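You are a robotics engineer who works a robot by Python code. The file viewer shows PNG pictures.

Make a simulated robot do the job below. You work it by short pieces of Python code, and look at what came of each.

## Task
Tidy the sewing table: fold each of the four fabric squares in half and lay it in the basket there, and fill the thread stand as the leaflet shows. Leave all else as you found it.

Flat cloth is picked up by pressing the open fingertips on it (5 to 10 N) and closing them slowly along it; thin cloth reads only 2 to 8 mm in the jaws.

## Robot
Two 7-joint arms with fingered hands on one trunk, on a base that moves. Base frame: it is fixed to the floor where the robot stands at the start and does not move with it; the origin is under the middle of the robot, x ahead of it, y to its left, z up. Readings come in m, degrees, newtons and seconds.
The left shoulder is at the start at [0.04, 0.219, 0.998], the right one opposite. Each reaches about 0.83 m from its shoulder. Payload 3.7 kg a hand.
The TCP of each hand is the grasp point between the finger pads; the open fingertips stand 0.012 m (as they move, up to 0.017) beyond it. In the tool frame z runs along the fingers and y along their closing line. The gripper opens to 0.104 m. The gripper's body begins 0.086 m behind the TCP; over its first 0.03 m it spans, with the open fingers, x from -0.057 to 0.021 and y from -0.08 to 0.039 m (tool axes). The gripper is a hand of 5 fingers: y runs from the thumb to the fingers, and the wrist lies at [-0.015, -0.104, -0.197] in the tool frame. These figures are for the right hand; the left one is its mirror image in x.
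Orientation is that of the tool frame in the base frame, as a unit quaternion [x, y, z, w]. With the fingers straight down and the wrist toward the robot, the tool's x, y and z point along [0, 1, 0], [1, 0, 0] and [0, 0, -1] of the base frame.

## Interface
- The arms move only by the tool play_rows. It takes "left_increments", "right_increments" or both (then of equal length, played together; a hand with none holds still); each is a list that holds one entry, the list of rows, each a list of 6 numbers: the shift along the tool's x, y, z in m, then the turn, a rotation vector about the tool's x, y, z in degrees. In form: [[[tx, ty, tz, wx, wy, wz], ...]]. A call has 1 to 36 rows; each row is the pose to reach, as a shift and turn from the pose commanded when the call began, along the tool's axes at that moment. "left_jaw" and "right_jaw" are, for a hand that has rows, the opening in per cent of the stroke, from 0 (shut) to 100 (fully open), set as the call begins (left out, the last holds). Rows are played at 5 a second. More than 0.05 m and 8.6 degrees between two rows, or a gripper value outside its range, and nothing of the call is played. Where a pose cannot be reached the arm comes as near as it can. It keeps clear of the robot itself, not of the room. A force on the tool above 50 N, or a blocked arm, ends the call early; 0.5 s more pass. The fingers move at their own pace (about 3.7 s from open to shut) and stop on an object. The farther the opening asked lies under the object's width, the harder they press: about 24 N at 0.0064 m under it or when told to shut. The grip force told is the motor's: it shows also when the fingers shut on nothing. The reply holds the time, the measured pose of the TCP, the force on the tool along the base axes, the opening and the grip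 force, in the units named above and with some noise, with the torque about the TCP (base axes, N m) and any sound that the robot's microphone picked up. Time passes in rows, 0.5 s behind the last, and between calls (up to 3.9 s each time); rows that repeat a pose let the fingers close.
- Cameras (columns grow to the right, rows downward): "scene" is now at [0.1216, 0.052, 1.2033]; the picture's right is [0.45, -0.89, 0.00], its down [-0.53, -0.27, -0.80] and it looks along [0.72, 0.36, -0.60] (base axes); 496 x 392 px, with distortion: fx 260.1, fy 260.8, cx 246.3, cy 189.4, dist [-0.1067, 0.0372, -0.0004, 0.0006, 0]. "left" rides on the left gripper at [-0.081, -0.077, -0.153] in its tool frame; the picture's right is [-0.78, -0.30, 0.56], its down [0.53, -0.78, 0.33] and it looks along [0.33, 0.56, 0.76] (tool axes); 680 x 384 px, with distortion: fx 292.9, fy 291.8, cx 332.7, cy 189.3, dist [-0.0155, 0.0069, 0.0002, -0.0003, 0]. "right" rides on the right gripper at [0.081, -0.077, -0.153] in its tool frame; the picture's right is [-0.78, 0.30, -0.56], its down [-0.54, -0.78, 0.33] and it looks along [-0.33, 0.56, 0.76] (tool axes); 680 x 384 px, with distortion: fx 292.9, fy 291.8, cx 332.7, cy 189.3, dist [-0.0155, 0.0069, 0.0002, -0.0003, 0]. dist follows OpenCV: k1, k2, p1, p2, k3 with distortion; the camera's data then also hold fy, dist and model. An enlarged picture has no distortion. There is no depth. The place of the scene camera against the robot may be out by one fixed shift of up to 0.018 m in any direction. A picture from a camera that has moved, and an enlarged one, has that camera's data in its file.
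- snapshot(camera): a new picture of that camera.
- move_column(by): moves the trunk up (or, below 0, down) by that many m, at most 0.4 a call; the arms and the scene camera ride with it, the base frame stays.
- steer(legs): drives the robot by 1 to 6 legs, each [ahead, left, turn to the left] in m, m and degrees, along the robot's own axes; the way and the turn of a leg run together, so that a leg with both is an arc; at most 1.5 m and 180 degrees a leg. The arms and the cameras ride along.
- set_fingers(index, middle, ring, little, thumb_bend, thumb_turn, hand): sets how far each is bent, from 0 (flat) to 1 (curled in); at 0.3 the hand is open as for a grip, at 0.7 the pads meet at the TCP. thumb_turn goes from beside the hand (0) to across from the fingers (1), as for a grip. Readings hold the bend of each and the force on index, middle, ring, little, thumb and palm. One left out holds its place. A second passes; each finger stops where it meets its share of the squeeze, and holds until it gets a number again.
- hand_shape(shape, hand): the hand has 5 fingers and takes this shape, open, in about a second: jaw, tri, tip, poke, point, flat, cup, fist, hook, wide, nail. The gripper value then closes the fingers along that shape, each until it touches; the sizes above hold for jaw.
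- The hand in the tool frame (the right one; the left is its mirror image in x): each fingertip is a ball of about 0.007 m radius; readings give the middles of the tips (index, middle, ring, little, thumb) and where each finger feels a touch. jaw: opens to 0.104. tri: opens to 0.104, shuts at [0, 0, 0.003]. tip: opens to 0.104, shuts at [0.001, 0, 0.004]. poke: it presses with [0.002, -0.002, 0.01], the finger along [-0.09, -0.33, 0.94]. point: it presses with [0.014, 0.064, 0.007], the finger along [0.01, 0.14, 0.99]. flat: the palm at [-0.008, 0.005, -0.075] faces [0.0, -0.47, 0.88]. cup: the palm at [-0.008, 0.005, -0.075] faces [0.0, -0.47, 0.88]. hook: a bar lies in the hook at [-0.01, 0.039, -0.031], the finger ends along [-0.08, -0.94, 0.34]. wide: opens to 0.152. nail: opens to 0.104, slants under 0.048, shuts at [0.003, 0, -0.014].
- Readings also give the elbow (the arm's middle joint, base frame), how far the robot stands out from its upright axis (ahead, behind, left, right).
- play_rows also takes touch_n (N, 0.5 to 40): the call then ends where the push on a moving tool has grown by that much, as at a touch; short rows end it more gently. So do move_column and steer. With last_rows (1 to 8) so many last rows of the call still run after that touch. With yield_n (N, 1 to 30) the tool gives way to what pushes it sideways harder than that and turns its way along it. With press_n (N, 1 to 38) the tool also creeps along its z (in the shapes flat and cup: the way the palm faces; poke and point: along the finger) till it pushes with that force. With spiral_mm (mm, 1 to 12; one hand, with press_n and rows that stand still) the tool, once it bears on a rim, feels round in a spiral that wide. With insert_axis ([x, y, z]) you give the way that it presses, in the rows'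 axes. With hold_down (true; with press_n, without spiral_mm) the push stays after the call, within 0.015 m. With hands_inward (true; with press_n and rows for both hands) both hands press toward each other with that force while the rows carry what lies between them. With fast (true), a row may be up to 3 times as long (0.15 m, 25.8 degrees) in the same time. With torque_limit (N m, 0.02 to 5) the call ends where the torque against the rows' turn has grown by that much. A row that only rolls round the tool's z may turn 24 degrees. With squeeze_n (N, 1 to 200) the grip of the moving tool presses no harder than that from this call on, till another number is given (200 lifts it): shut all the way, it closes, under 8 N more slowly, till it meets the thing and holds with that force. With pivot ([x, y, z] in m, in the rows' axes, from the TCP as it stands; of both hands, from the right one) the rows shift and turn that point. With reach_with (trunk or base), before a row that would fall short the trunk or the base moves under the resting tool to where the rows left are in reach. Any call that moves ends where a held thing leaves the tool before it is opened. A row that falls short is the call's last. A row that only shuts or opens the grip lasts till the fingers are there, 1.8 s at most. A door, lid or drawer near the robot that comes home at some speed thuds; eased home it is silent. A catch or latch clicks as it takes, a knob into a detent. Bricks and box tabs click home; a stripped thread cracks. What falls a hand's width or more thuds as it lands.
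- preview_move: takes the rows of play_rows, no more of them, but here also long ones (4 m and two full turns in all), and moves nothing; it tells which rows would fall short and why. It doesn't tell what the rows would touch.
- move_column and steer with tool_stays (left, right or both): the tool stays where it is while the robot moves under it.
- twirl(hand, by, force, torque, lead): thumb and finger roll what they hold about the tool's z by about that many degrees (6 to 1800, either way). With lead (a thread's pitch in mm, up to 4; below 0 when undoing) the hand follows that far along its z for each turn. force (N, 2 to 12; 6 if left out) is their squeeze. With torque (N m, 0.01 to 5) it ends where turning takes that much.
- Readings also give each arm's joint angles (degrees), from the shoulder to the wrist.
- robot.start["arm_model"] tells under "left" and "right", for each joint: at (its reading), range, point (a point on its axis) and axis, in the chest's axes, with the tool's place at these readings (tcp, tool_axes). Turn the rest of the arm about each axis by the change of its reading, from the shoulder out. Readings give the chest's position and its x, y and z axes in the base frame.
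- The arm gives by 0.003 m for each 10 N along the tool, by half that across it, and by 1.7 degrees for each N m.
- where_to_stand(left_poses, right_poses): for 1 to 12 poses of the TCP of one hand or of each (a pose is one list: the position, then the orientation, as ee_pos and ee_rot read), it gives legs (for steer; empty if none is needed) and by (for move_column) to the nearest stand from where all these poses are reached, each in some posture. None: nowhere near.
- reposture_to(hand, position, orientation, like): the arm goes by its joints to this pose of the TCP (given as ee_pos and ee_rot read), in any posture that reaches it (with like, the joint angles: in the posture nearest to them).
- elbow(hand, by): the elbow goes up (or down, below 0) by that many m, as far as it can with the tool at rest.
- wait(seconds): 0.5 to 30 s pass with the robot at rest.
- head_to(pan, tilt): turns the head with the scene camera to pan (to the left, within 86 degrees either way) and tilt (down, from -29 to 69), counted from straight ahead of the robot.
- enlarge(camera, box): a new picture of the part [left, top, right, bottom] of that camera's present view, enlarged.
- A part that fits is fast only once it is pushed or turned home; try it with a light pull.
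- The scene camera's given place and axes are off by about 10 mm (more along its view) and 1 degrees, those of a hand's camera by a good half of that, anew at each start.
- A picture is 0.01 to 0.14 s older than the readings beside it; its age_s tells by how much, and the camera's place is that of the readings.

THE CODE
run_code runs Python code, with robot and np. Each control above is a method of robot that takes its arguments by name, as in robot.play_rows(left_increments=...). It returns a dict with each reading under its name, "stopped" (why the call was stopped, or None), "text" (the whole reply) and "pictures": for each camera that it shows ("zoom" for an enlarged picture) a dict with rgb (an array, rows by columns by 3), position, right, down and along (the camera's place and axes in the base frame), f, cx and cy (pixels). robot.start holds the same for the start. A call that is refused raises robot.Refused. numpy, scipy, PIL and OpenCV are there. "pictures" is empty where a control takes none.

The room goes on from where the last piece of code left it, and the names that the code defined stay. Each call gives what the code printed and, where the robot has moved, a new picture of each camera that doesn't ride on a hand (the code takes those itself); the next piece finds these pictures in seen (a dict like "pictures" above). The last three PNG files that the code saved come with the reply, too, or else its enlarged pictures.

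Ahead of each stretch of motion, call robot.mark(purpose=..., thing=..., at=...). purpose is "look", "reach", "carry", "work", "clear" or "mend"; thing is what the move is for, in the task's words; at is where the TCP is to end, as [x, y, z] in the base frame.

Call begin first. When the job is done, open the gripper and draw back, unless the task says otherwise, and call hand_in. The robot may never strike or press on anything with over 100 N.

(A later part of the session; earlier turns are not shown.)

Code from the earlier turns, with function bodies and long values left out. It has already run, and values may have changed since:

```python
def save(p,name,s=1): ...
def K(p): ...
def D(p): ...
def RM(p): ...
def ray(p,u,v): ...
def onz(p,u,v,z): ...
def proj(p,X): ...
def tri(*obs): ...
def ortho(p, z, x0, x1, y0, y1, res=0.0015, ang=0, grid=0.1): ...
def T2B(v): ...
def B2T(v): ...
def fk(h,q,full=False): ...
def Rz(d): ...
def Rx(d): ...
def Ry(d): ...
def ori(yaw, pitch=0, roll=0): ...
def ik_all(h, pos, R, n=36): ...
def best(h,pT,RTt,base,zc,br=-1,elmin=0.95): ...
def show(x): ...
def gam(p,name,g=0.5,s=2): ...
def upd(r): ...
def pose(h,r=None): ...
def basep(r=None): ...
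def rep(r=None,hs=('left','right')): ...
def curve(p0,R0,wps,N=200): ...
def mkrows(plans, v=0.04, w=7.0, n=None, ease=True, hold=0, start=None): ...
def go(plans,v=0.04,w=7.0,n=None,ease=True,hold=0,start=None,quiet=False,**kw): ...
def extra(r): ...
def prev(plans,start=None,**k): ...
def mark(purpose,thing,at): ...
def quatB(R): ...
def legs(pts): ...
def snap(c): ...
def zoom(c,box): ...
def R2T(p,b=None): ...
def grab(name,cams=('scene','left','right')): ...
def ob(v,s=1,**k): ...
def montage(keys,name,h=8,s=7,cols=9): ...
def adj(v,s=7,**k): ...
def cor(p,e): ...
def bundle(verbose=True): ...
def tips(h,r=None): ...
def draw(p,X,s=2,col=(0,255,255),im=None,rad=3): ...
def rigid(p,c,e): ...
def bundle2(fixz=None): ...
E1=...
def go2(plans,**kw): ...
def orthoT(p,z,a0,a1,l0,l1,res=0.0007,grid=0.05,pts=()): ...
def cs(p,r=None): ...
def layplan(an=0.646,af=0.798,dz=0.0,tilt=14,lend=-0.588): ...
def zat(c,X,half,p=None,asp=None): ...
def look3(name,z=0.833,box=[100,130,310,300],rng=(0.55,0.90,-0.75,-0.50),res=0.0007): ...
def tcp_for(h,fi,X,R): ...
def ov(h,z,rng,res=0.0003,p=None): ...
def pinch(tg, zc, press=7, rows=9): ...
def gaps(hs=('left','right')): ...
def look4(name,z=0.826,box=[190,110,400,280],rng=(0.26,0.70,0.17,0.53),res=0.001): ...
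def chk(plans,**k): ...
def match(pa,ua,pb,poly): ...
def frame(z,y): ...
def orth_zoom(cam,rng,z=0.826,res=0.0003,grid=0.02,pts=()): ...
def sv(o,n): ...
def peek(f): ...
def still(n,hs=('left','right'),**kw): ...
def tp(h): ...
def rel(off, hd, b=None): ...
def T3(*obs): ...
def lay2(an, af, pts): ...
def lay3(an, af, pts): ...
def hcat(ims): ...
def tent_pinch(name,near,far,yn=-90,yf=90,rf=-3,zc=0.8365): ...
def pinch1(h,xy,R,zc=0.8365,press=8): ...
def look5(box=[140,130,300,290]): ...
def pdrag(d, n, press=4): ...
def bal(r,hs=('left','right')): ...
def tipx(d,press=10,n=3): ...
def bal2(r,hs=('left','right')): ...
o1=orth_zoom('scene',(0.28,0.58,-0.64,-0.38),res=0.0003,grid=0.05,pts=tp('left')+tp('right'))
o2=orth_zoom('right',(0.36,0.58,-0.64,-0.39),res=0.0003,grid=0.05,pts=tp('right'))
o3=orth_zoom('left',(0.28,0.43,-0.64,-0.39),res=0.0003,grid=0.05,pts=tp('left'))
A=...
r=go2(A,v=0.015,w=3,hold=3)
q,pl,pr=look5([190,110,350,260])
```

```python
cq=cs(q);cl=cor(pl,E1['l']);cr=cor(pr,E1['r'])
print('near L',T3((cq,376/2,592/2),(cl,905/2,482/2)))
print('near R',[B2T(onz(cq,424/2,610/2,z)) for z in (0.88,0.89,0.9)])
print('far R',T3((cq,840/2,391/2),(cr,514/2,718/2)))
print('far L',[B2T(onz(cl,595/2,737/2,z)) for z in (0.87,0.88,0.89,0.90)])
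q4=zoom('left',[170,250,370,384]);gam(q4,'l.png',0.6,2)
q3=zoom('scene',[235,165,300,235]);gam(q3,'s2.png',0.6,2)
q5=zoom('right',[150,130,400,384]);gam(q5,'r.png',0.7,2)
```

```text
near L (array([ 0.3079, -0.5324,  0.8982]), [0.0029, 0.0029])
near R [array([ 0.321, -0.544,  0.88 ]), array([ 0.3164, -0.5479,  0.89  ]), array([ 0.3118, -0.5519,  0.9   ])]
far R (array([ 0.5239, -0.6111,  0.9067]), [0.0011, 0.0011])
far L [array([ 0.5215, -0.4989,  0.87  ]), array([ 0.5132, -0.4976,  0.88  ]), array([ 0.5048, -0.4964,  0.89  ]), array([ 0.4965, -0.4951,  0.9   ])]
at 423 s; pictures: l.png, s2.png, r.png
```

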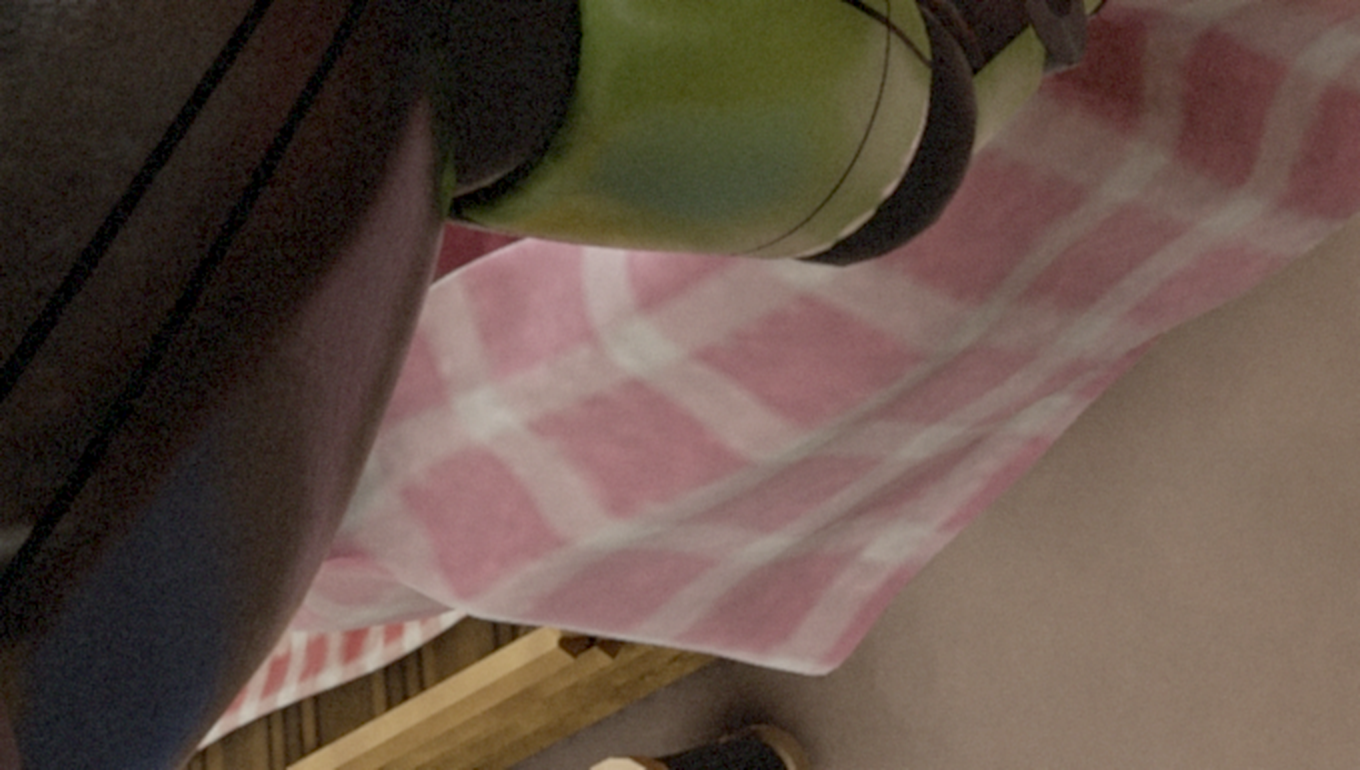

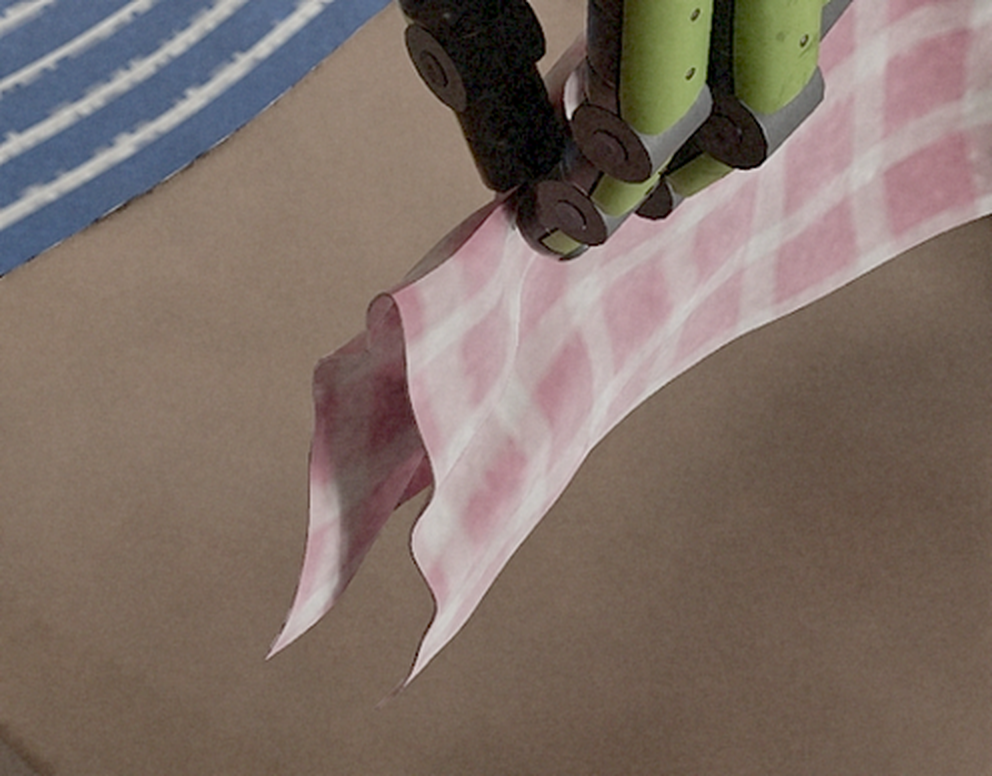

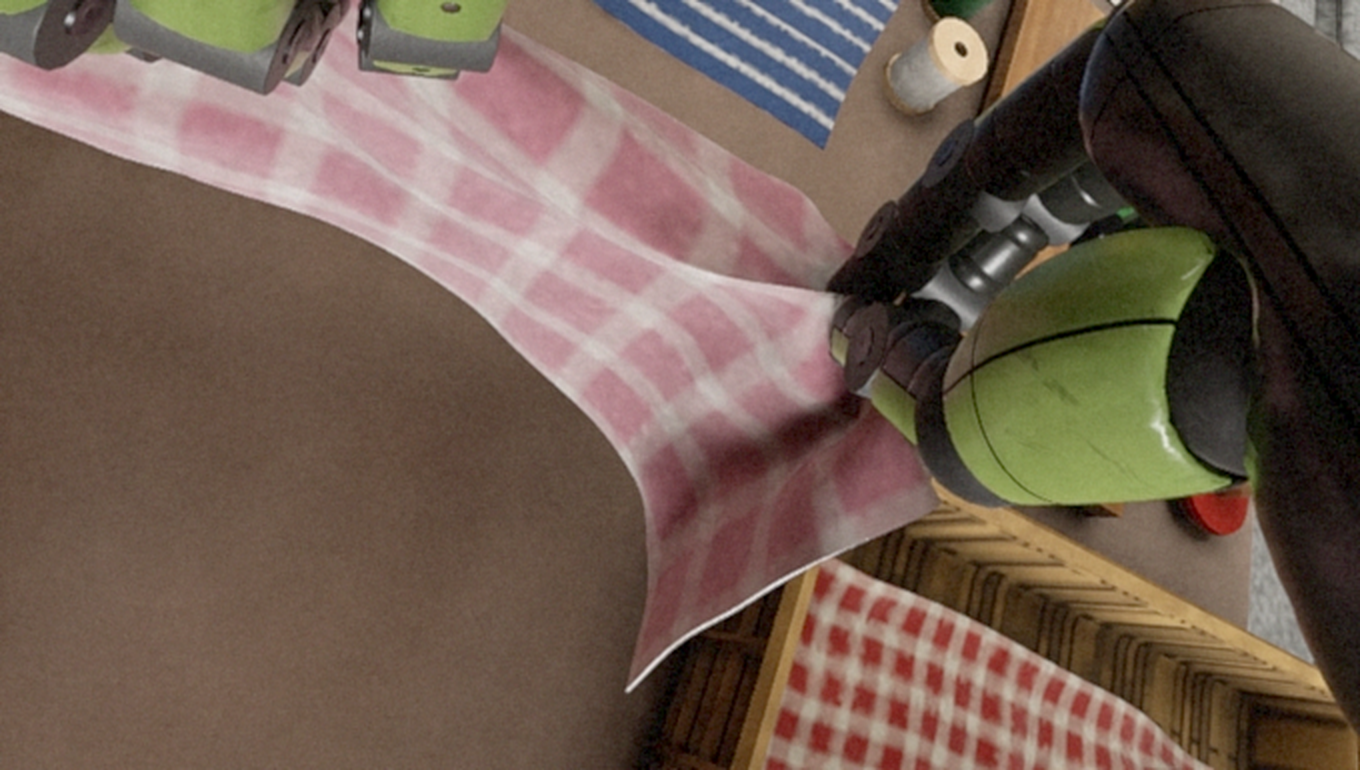

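```python
mark('carry','pink fabric square',[0.655,-0.75,1.03])
A={'left':[(np.array([0.335,-0.555,1.03]),ori(-90))],'right':[(np.array([0.472,-0.555,1.03]),ori(90,0,-6))]}
chk(A)
r=go2(A,v=0.015,w=3,hold=2)
gaps()
q,pl,pr=look5([190,110,350,270])
```

```text
t 424.6 stopped None base [ 0.0034 -0.8245 44.9   ] chest 1.2047
  left [ 0.3336 -0.5558  1.03  ] zax [-0.002  0.005 -1.   ] yaw -90.0 F [ 2.3 -0.2 -0.7] w 0.0016 ff [0.1, 0.0, 0.0, 0.0, 0.0, 0.1] q [ 93  14 -90  77 127 -80 -74]
  right [ 0.4741 -0.5557  1.0306] zax [ 0.107  0.005 -0.994] yaw 89.6 F [-2.7  0.1  0.2] w 0.0 ff [0.0, 0.0, 0.0, 0.1, 0.1, 0.0] q [ 108   47 -109  106   84  -46   17]
   > left joints allow a turn about the tool's z of: [90.0, -220.0]
   > right joints allow a turn about the tool's z of: [100.0, -170.0]
left gaps [0.0127 0.0123] [[-0.0032, 0.0117, 0.0041], [0.0107, 0.0068, 0.0042], [0.0012, 0.0008, -0.0008]] [0.1, 0.0, 0.0, 0.0, 0.0, 0.1]
right gaps [0.0105 0.0138] [[0.0026, 0.0108, 0.0049], [-0.0121, 0.0038, 0.0012], [0.0015, 0.0017, -0.0003]] [0.0, 0.0, 0.0, 0.1, 0.1, 0.0]
at 425 s; pictures: scene, s.png, l.png, r.png
```

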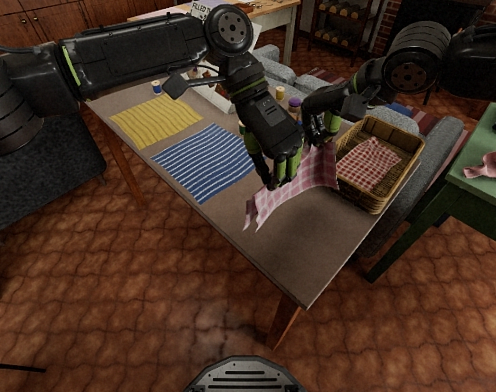

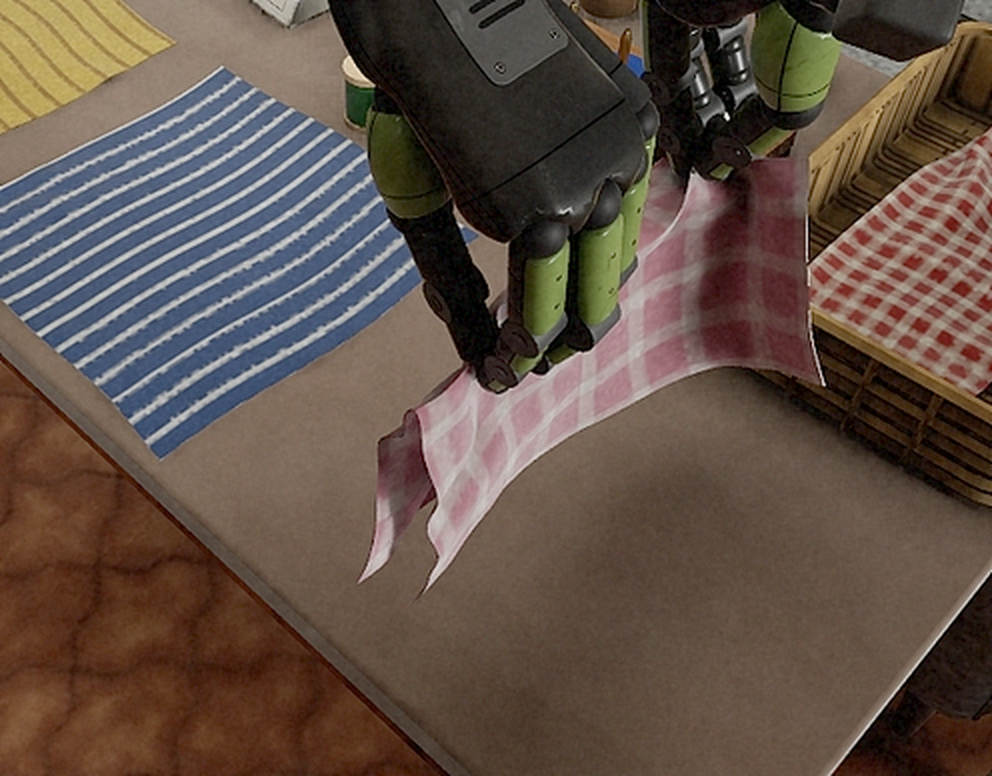

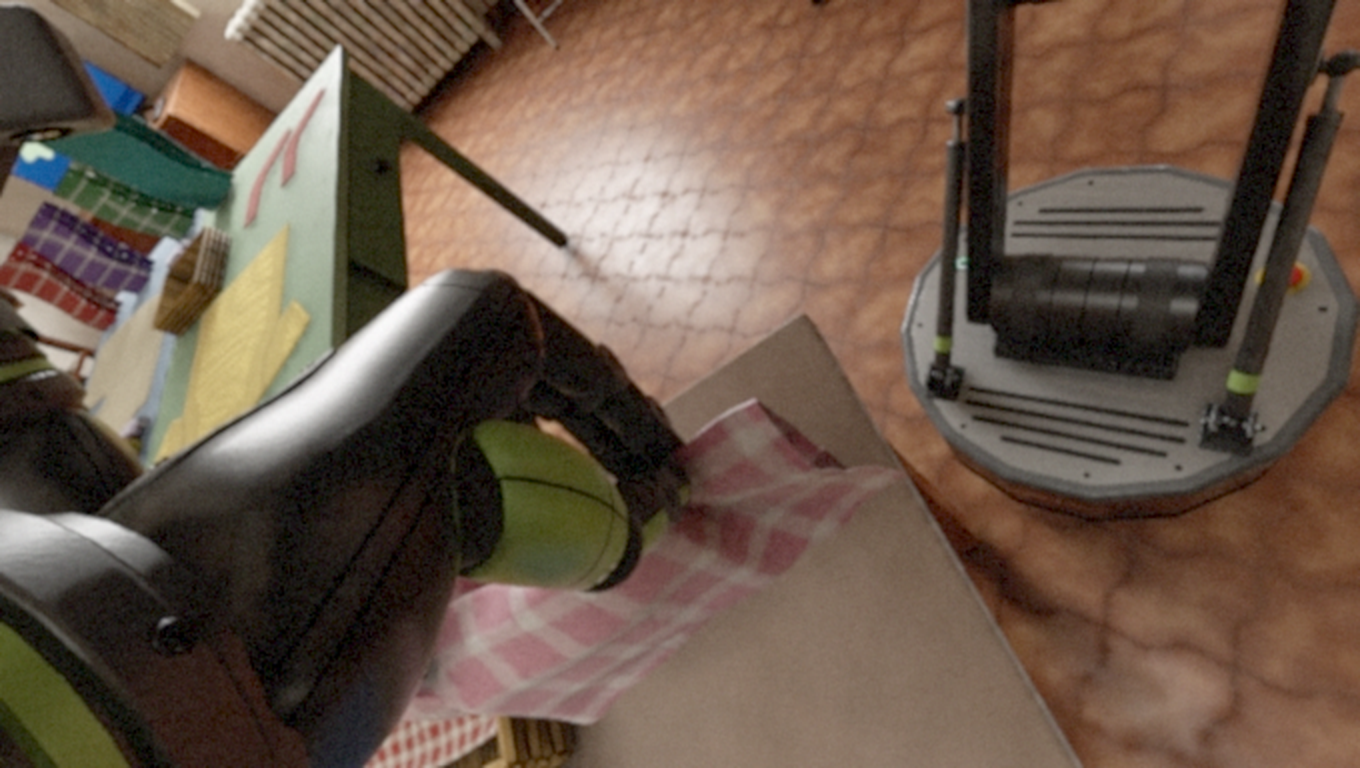

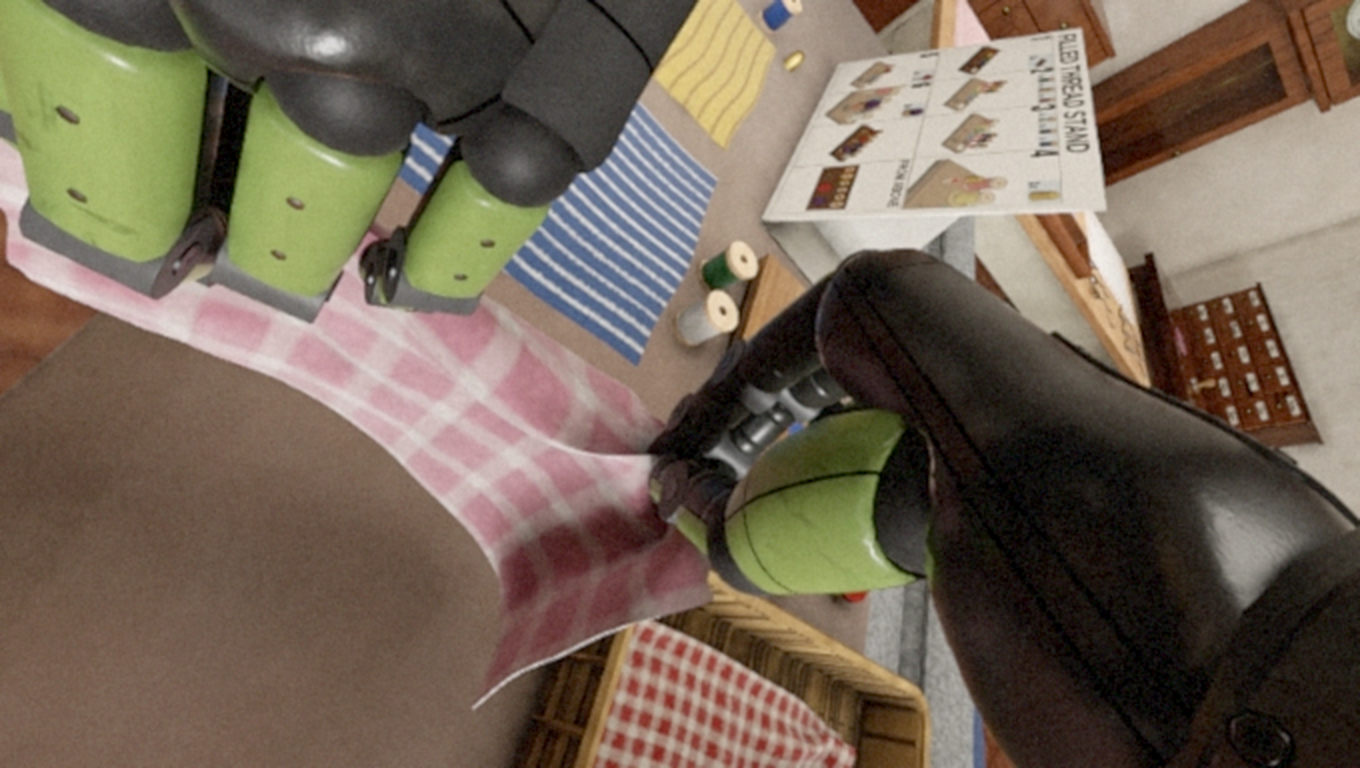

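```python
r=robot.steer(legs=legs([(0.17,-1.025,45),(0.33,-1.035,45)]));upd(r);CMD={};rep(r)
r=robot.steer(legs=legs([(0.455,-1.0,45)]),tool_stays='both');upd(r);CMD={};rep(r);gaps()
q,pl,pr=look5([140,140,330,310])
```

```text
t 428.5 stopped None base [ 0.3244 -1.0267 45.3   ] chest 1.205
  left [ 0.6535 -0.7589  1.0295] zax [-0.004  0.006 -1.   ] yaw -89.7 F [ 2.   0.3 -0.7] w 0.0016 ff [0.0, 0.0, 0.0, 0.0, 0.1, 0.0] q [ 93  14 -90  77 127 -80 -74]
  right [ 0.7941 -0.7576  1.0305] zax [ 0.107  0.005 -0.994] yaw 90.0 F [-2.5  0.3  0.2] w 0.0 ff [0.0, 0.0, 0.0, 0.1, 0.0, 0.0] q [ 108   47 -109  106   84  -46   17]
t 431.9 stopped None base [ 0.4532 -1.0026 44.7   ] chest 1.2037
  left [ 0.6536 -0.7602  1.0299] zax [ 0.001  0.006 -1.   ] yaw -90.1 F [ 2.5  0.  -0.8] w 0.0016 ff [0.0, 0.1, 0.0, 0.0, 0.0, 0.0] q [ 94  34 -90 113 126 -71 -62]
  right [ 0.7941 -0.7601  1.0314] zax [ 0.107  0.005 -0.994] yaw 89.6 F [-2.6  0.4  0. ] w 0.0 ff [0.0, 0.0, 0.0, 0.0, 0.0, 0.0] q [ 111   42 -107  129   67  -55   50]
left gaps [0.0127 0.0123] [[-0.0032, 0.0117, 0.0041], [0.0107, 0.0068, 0.0042], [0.0012, 0.0008, -0.0008]] [0.0, 0.1, 0.0, 0.0, 0.0, 0.0]
right gaps [0.0105 0.0138] [[0.0026, 0.0108, 0.0049], [-0.0121, 0.0038, 0.0012], [0.0015, 0.0017, -0.0003]] [0.0, 0.0, 0.0, 0.0, 0.0, 0.0]
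at 433 s; pictures: scene, s.png, l.png, r.png
```

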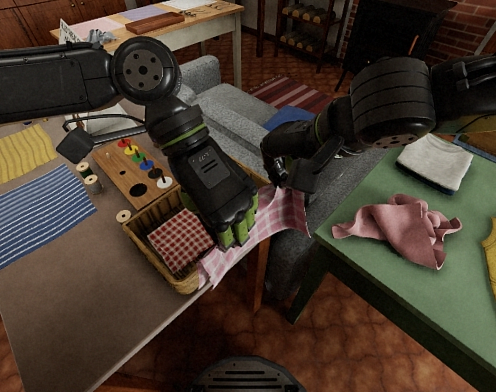

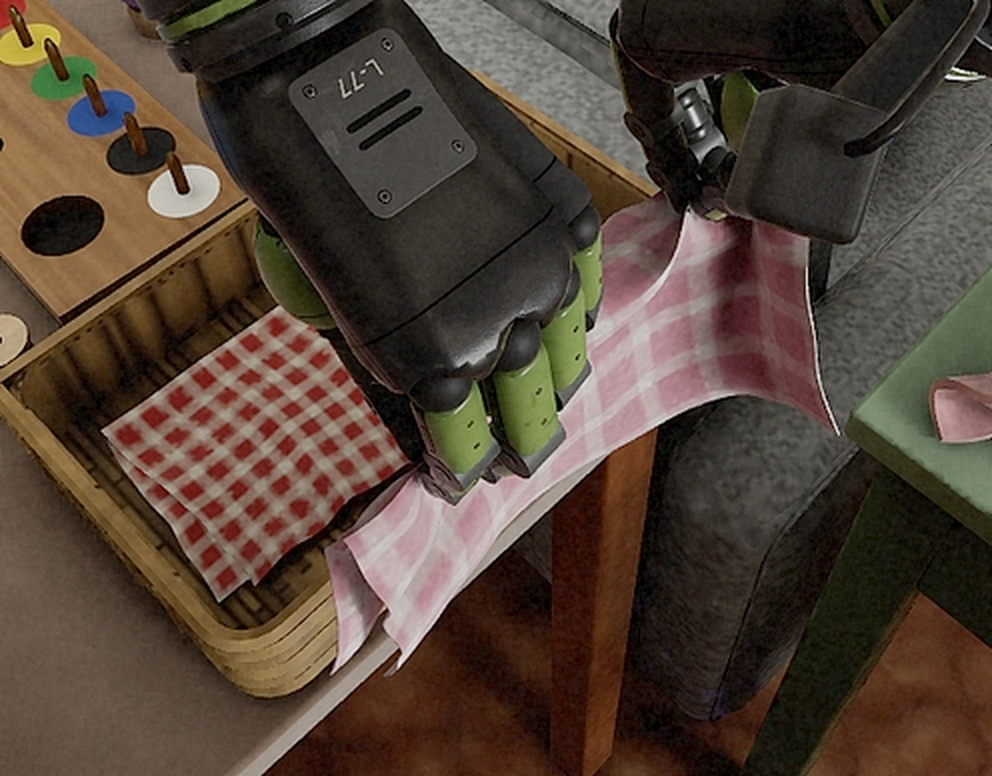

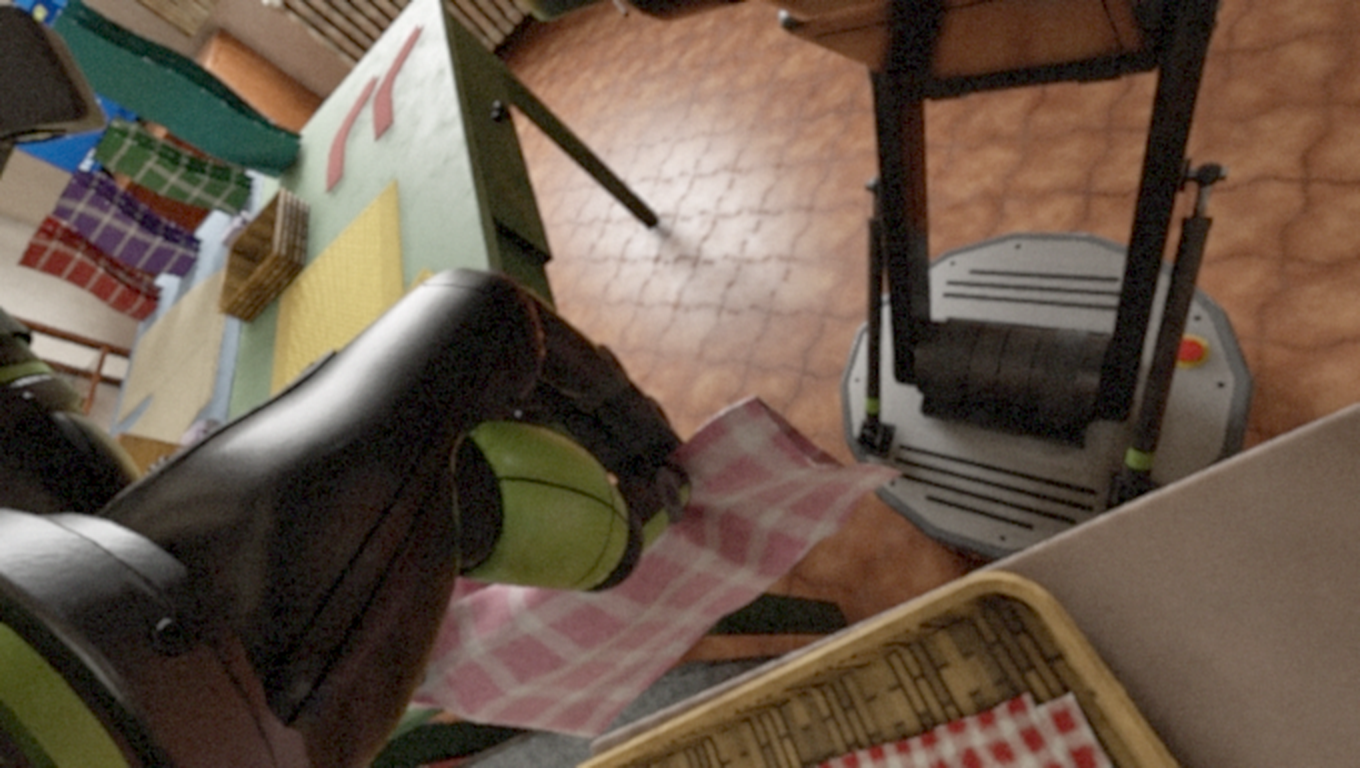

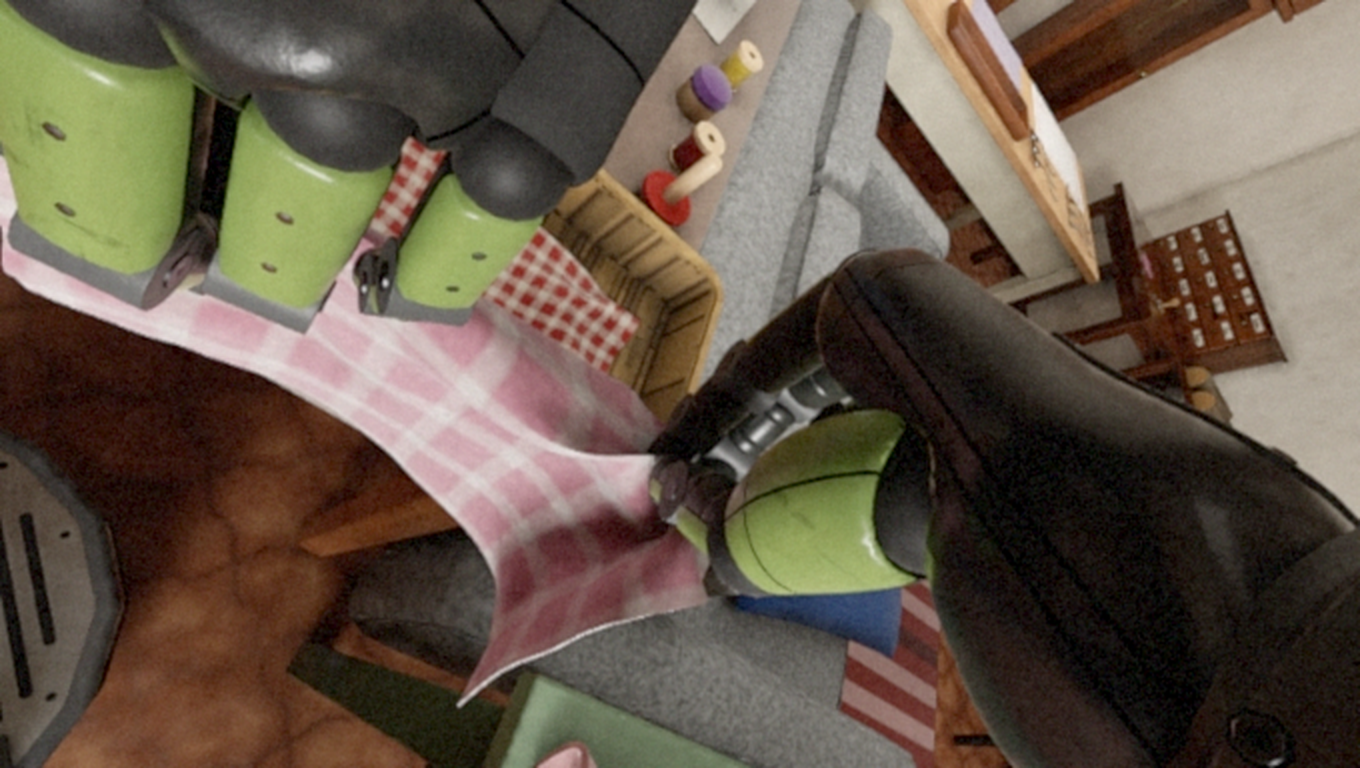

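```python
def lay4(an,af,pts,rf=0,tf=1.0):
    return {'left':[(np.array([an,l,z]),ori(-90,t)) for l,z,t in pts],'right':[(np.array([af,l,z]),ori(90,-t*tf,rf)) for l,z,t in pts]}
A=lay4(0.659,0.797,[(-0.776,0.995,0),(-0.772,0.962,0),(-0.73,0.945,2),(-0.675,0.93,6),(-0.635,0.917,10)],rf=-3,tf=0.6)
T=lay4(0.659,0.797,[(-0.598,0.893,12),(-0.583,0.875,14)],rf=-3,tf=0.6)
chk({h:A[h]+T[h] for h in A})
mark('carry','pink fabric square',[0.659,-0.583,0.875])
r=go2(A,v=0.018,w=3)
q,pl,pr=look5([130,140,310,300])
```

```text
t 436.7 stopped None base [ 0.453  -1.0026 44.7   ] chest 1.2024
  left [ 0.6604 -0.636   0.9164] zax [ 0.004 -0.173 -0.985] yaw -90.0 F [ 0.5  0.1 -0.6] w 0.0016 ff [0.1, 0.0, 0.0, 0.0, 0.0, 0.0] q [ 78  39 -92  85 129 -81 -96]
  right [ 0.798  -0.6358  0.917 ] zax [ 0.051 -0.101 -0.994] yaw 90.4 F [-0.7  0.4 -0.1] w 0.0 ff [0.0, 0.0, 0.1, 0.0, 0.1, 0.1] q [  94   19 -110   94   70  -47   40]
   > left joints allow a turn about the tool's z of: [100.0, -70.0]
   > right joints allow a turn about the tool's z of: [110.0, -100.0]
at 437 s; pictures: scene, s.png, l.png, r.png
```

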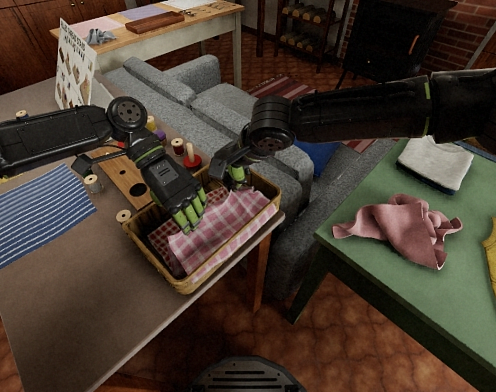

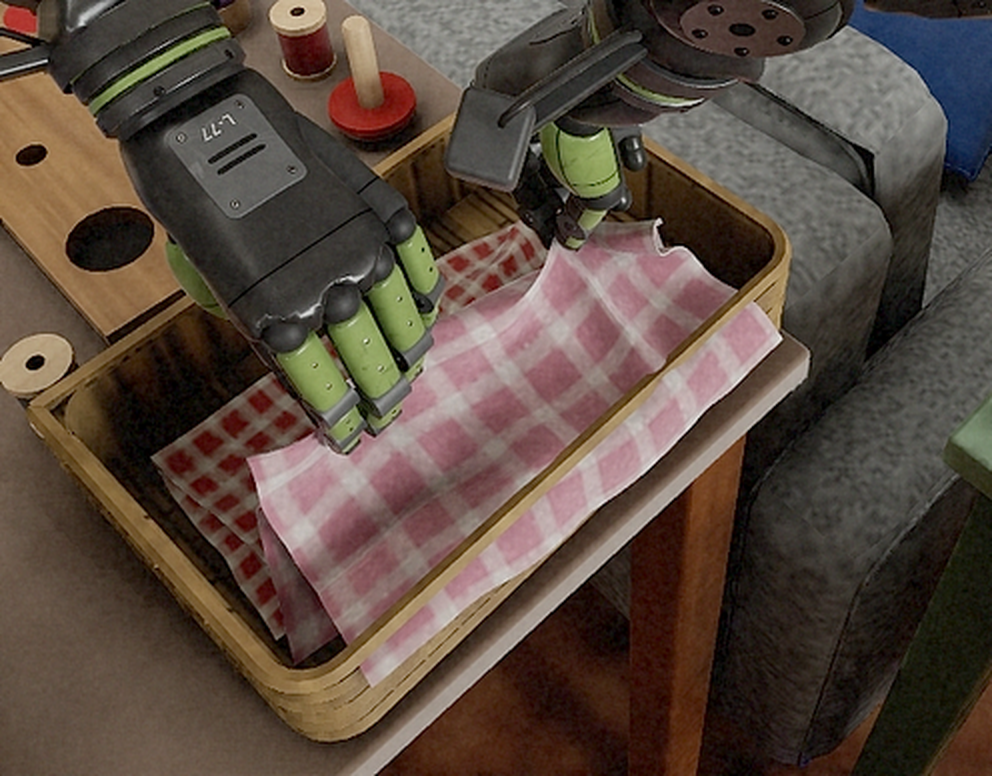

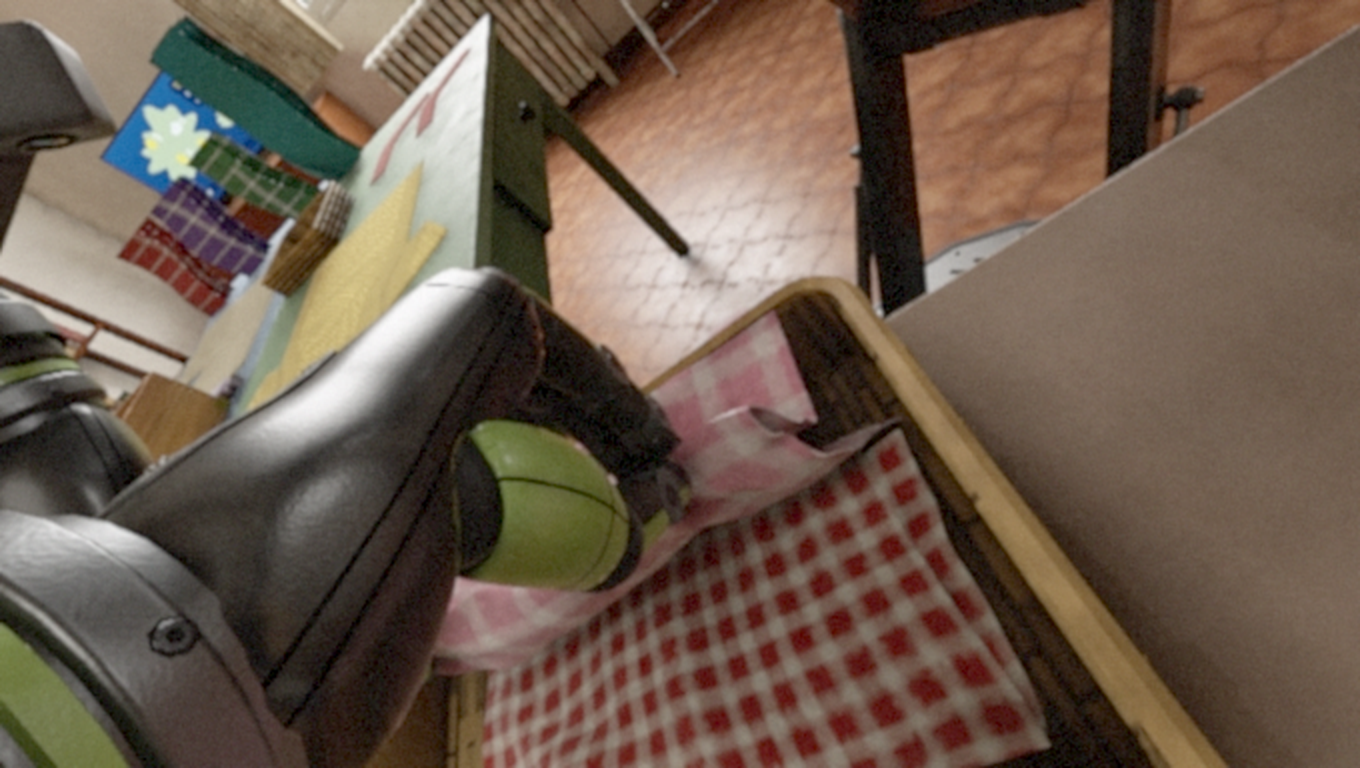

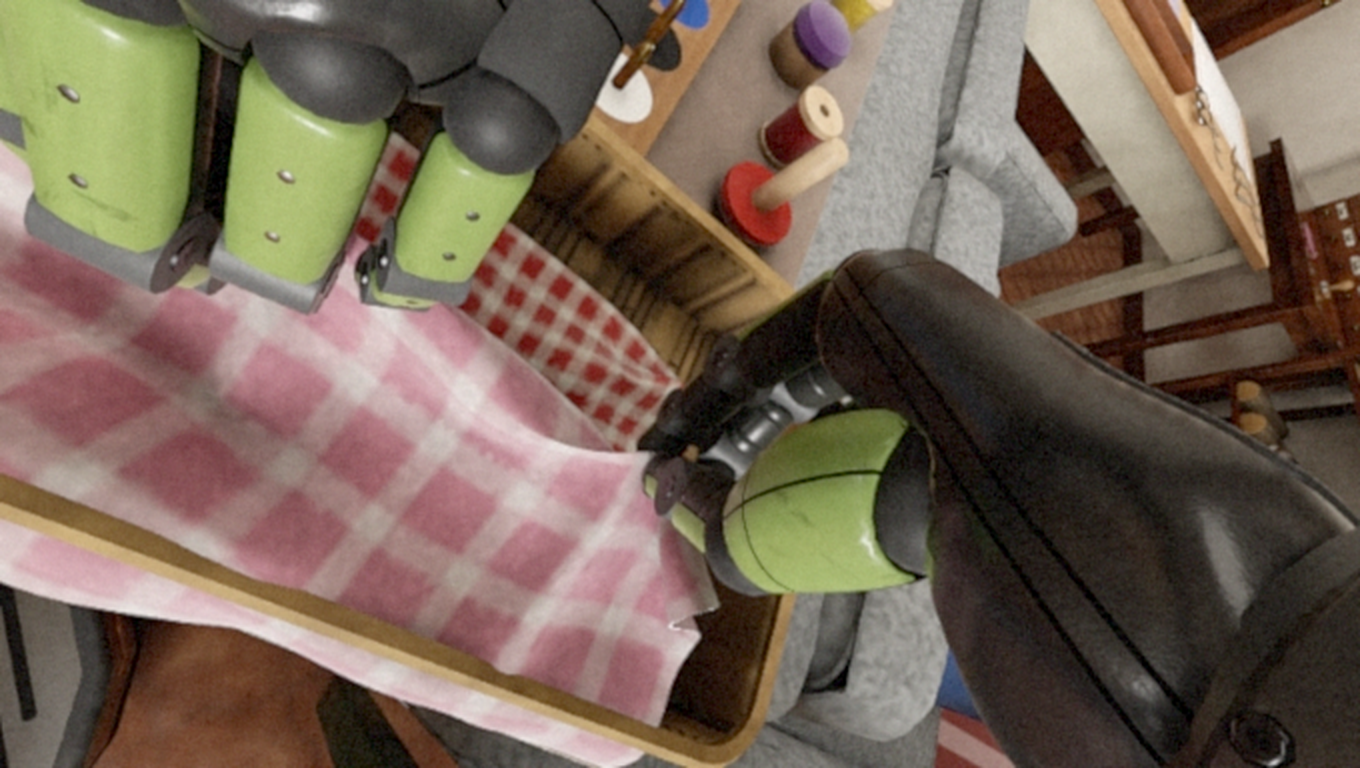

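```python
T=lay4(0.660,0.799,[(-0.60,0.898,12),(-0.580,0.877,14)],rf=-3,tf=0.6)
r=go2(T,v=0.012,w=3,hold=2)
look3('b5')
q=zoom('scene',[140,165,290,285]);gam(q,'s2.png',0.55,2)
```

```text
t 439.4 stopped None base [ 0.453  -1.0026 44.7   ] chest 1.2046
  left [ 0.6614 -0.5804  0.8768] zax [ 0.002 -0.24  -0.971] yaw -89.8 F [ 0.8 -0.  -0.3] w 0.0012 ff [0.0, 0.1, 0.0, 0.0, 0.0, 0.0] q [  73   34  -91   64  131  -90 -110]
  right [ 0.7992 -0.5801  0.8764] zax [ 0.049 -0.144 -0.988] yaw 90.6 F [-1.   0.9  0.1] w 0.0 ff [0.0, 0.0, 0.1, 0.0, 0.1, 0.1] q [  88    8 -110   74   77  -45   29]
   > left joints allow a turn about the tool's z of: [80.0, -80.0]
   > right joints allow a turn about the tool's z of: [90.0, -60.0]
at 439 s; pictures: scene, s.png, o.png, s2.png
```

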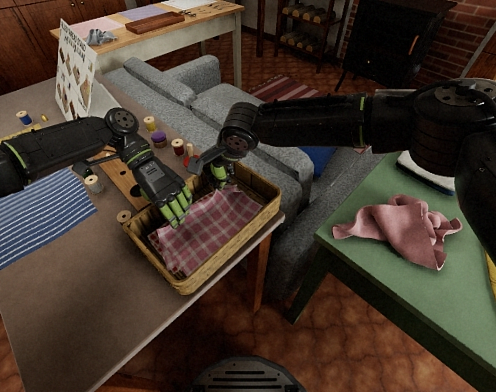

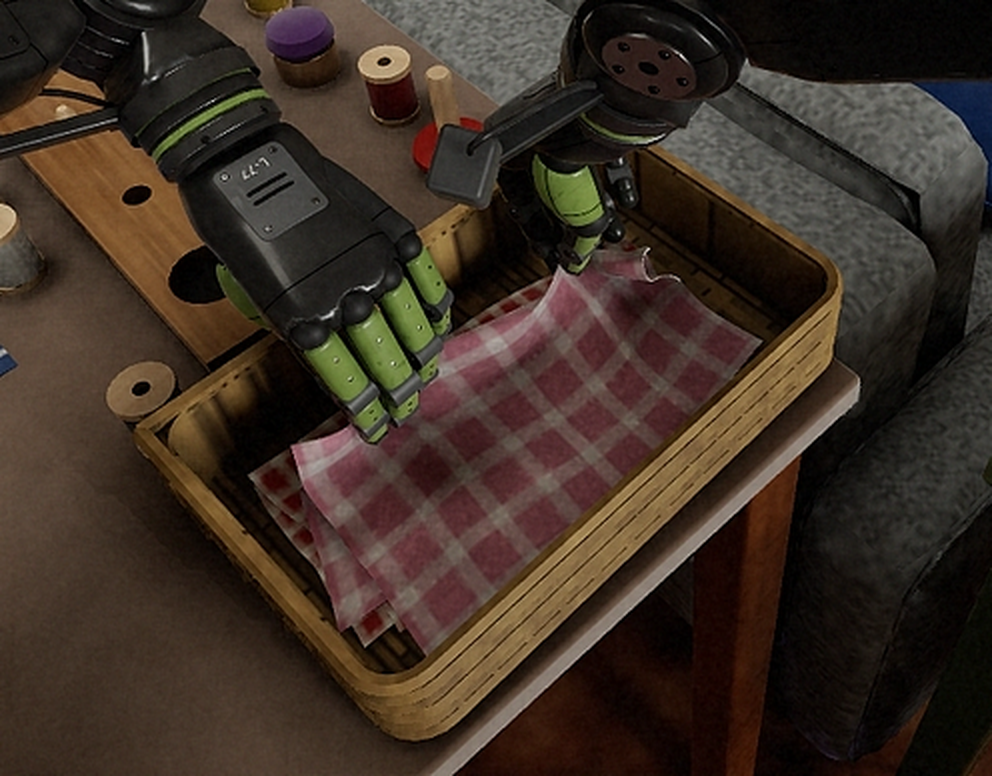

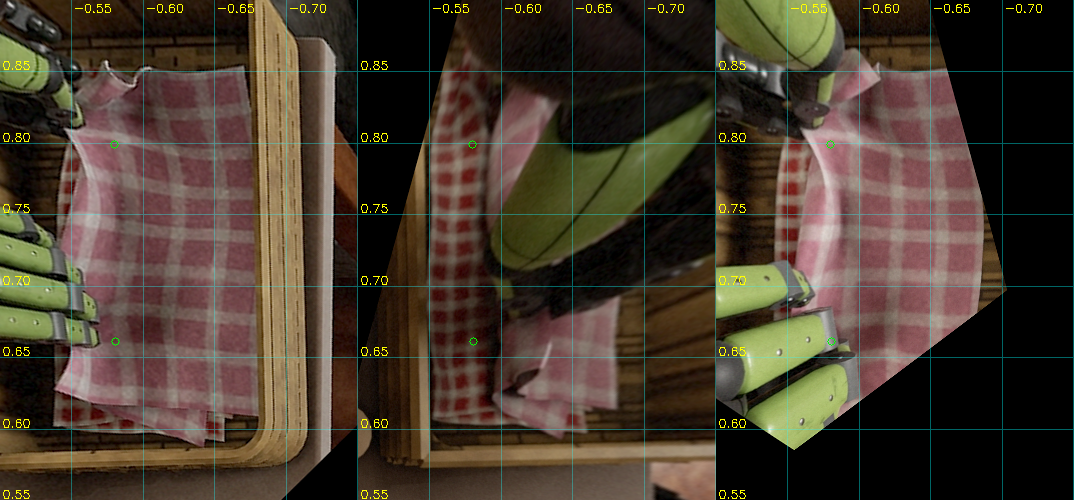

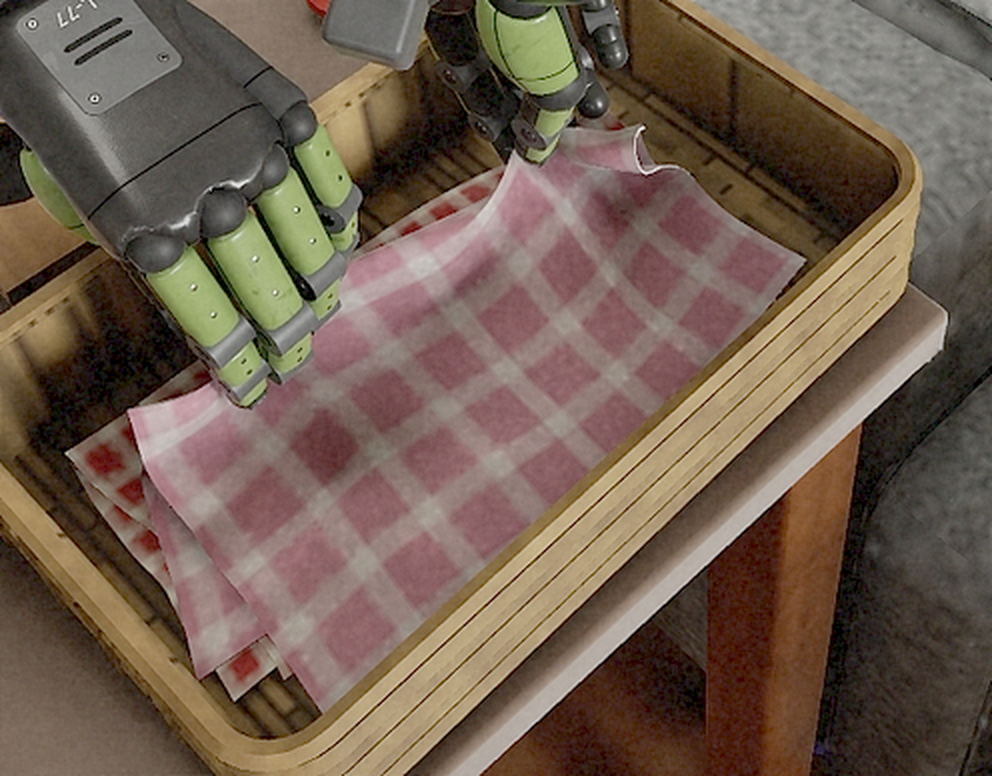

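```python
T=lay4(0.661,0.800,[(-0.572,0.887,13),(-0.557,0.892,12)],rf=-3,tf=0.6)
chk(T)
r=go2(T,v=0.008,w=3,hold=2)
look3('b6')
q=zoom('scene',[140,165,290,285]);gam(q,'s2.png',0.55,2)
```

```text
t 441.1 stopped None base [ 0.453  -1.0026 44.7   ] chest 1.2046
  left [ 0.6623 -0.5573  0.8916] zax [ 0.004 -0.212 -0.977] yaw -89.7 F [ 1.2 -0.2 -0.7] w 0.0012 ff [0.0, 0.1, 0.0, 0.0, 0.0, 0.1] q [  75   34  -90   61  130  -93 -111]
  right [ 0.8007 -0.5573  0.8916] zax [ 0.05  -0.129 -0.99 ] yaw 90.4 F [-1.3  0.2  0.2] w 0.0 ff [0.0, 0.0, 0.1, 0.1, 0.1, 0.1] q [  88    5 -108   68   79  -46   25]
   > left joints allow a turn about the tool's z of: [70.0, -90.0]
   > right joints allow a turn about the tool's z of: [90.0, -50.0]
at 441 s; pictures: scene, s.png, o.png, s2.png
```

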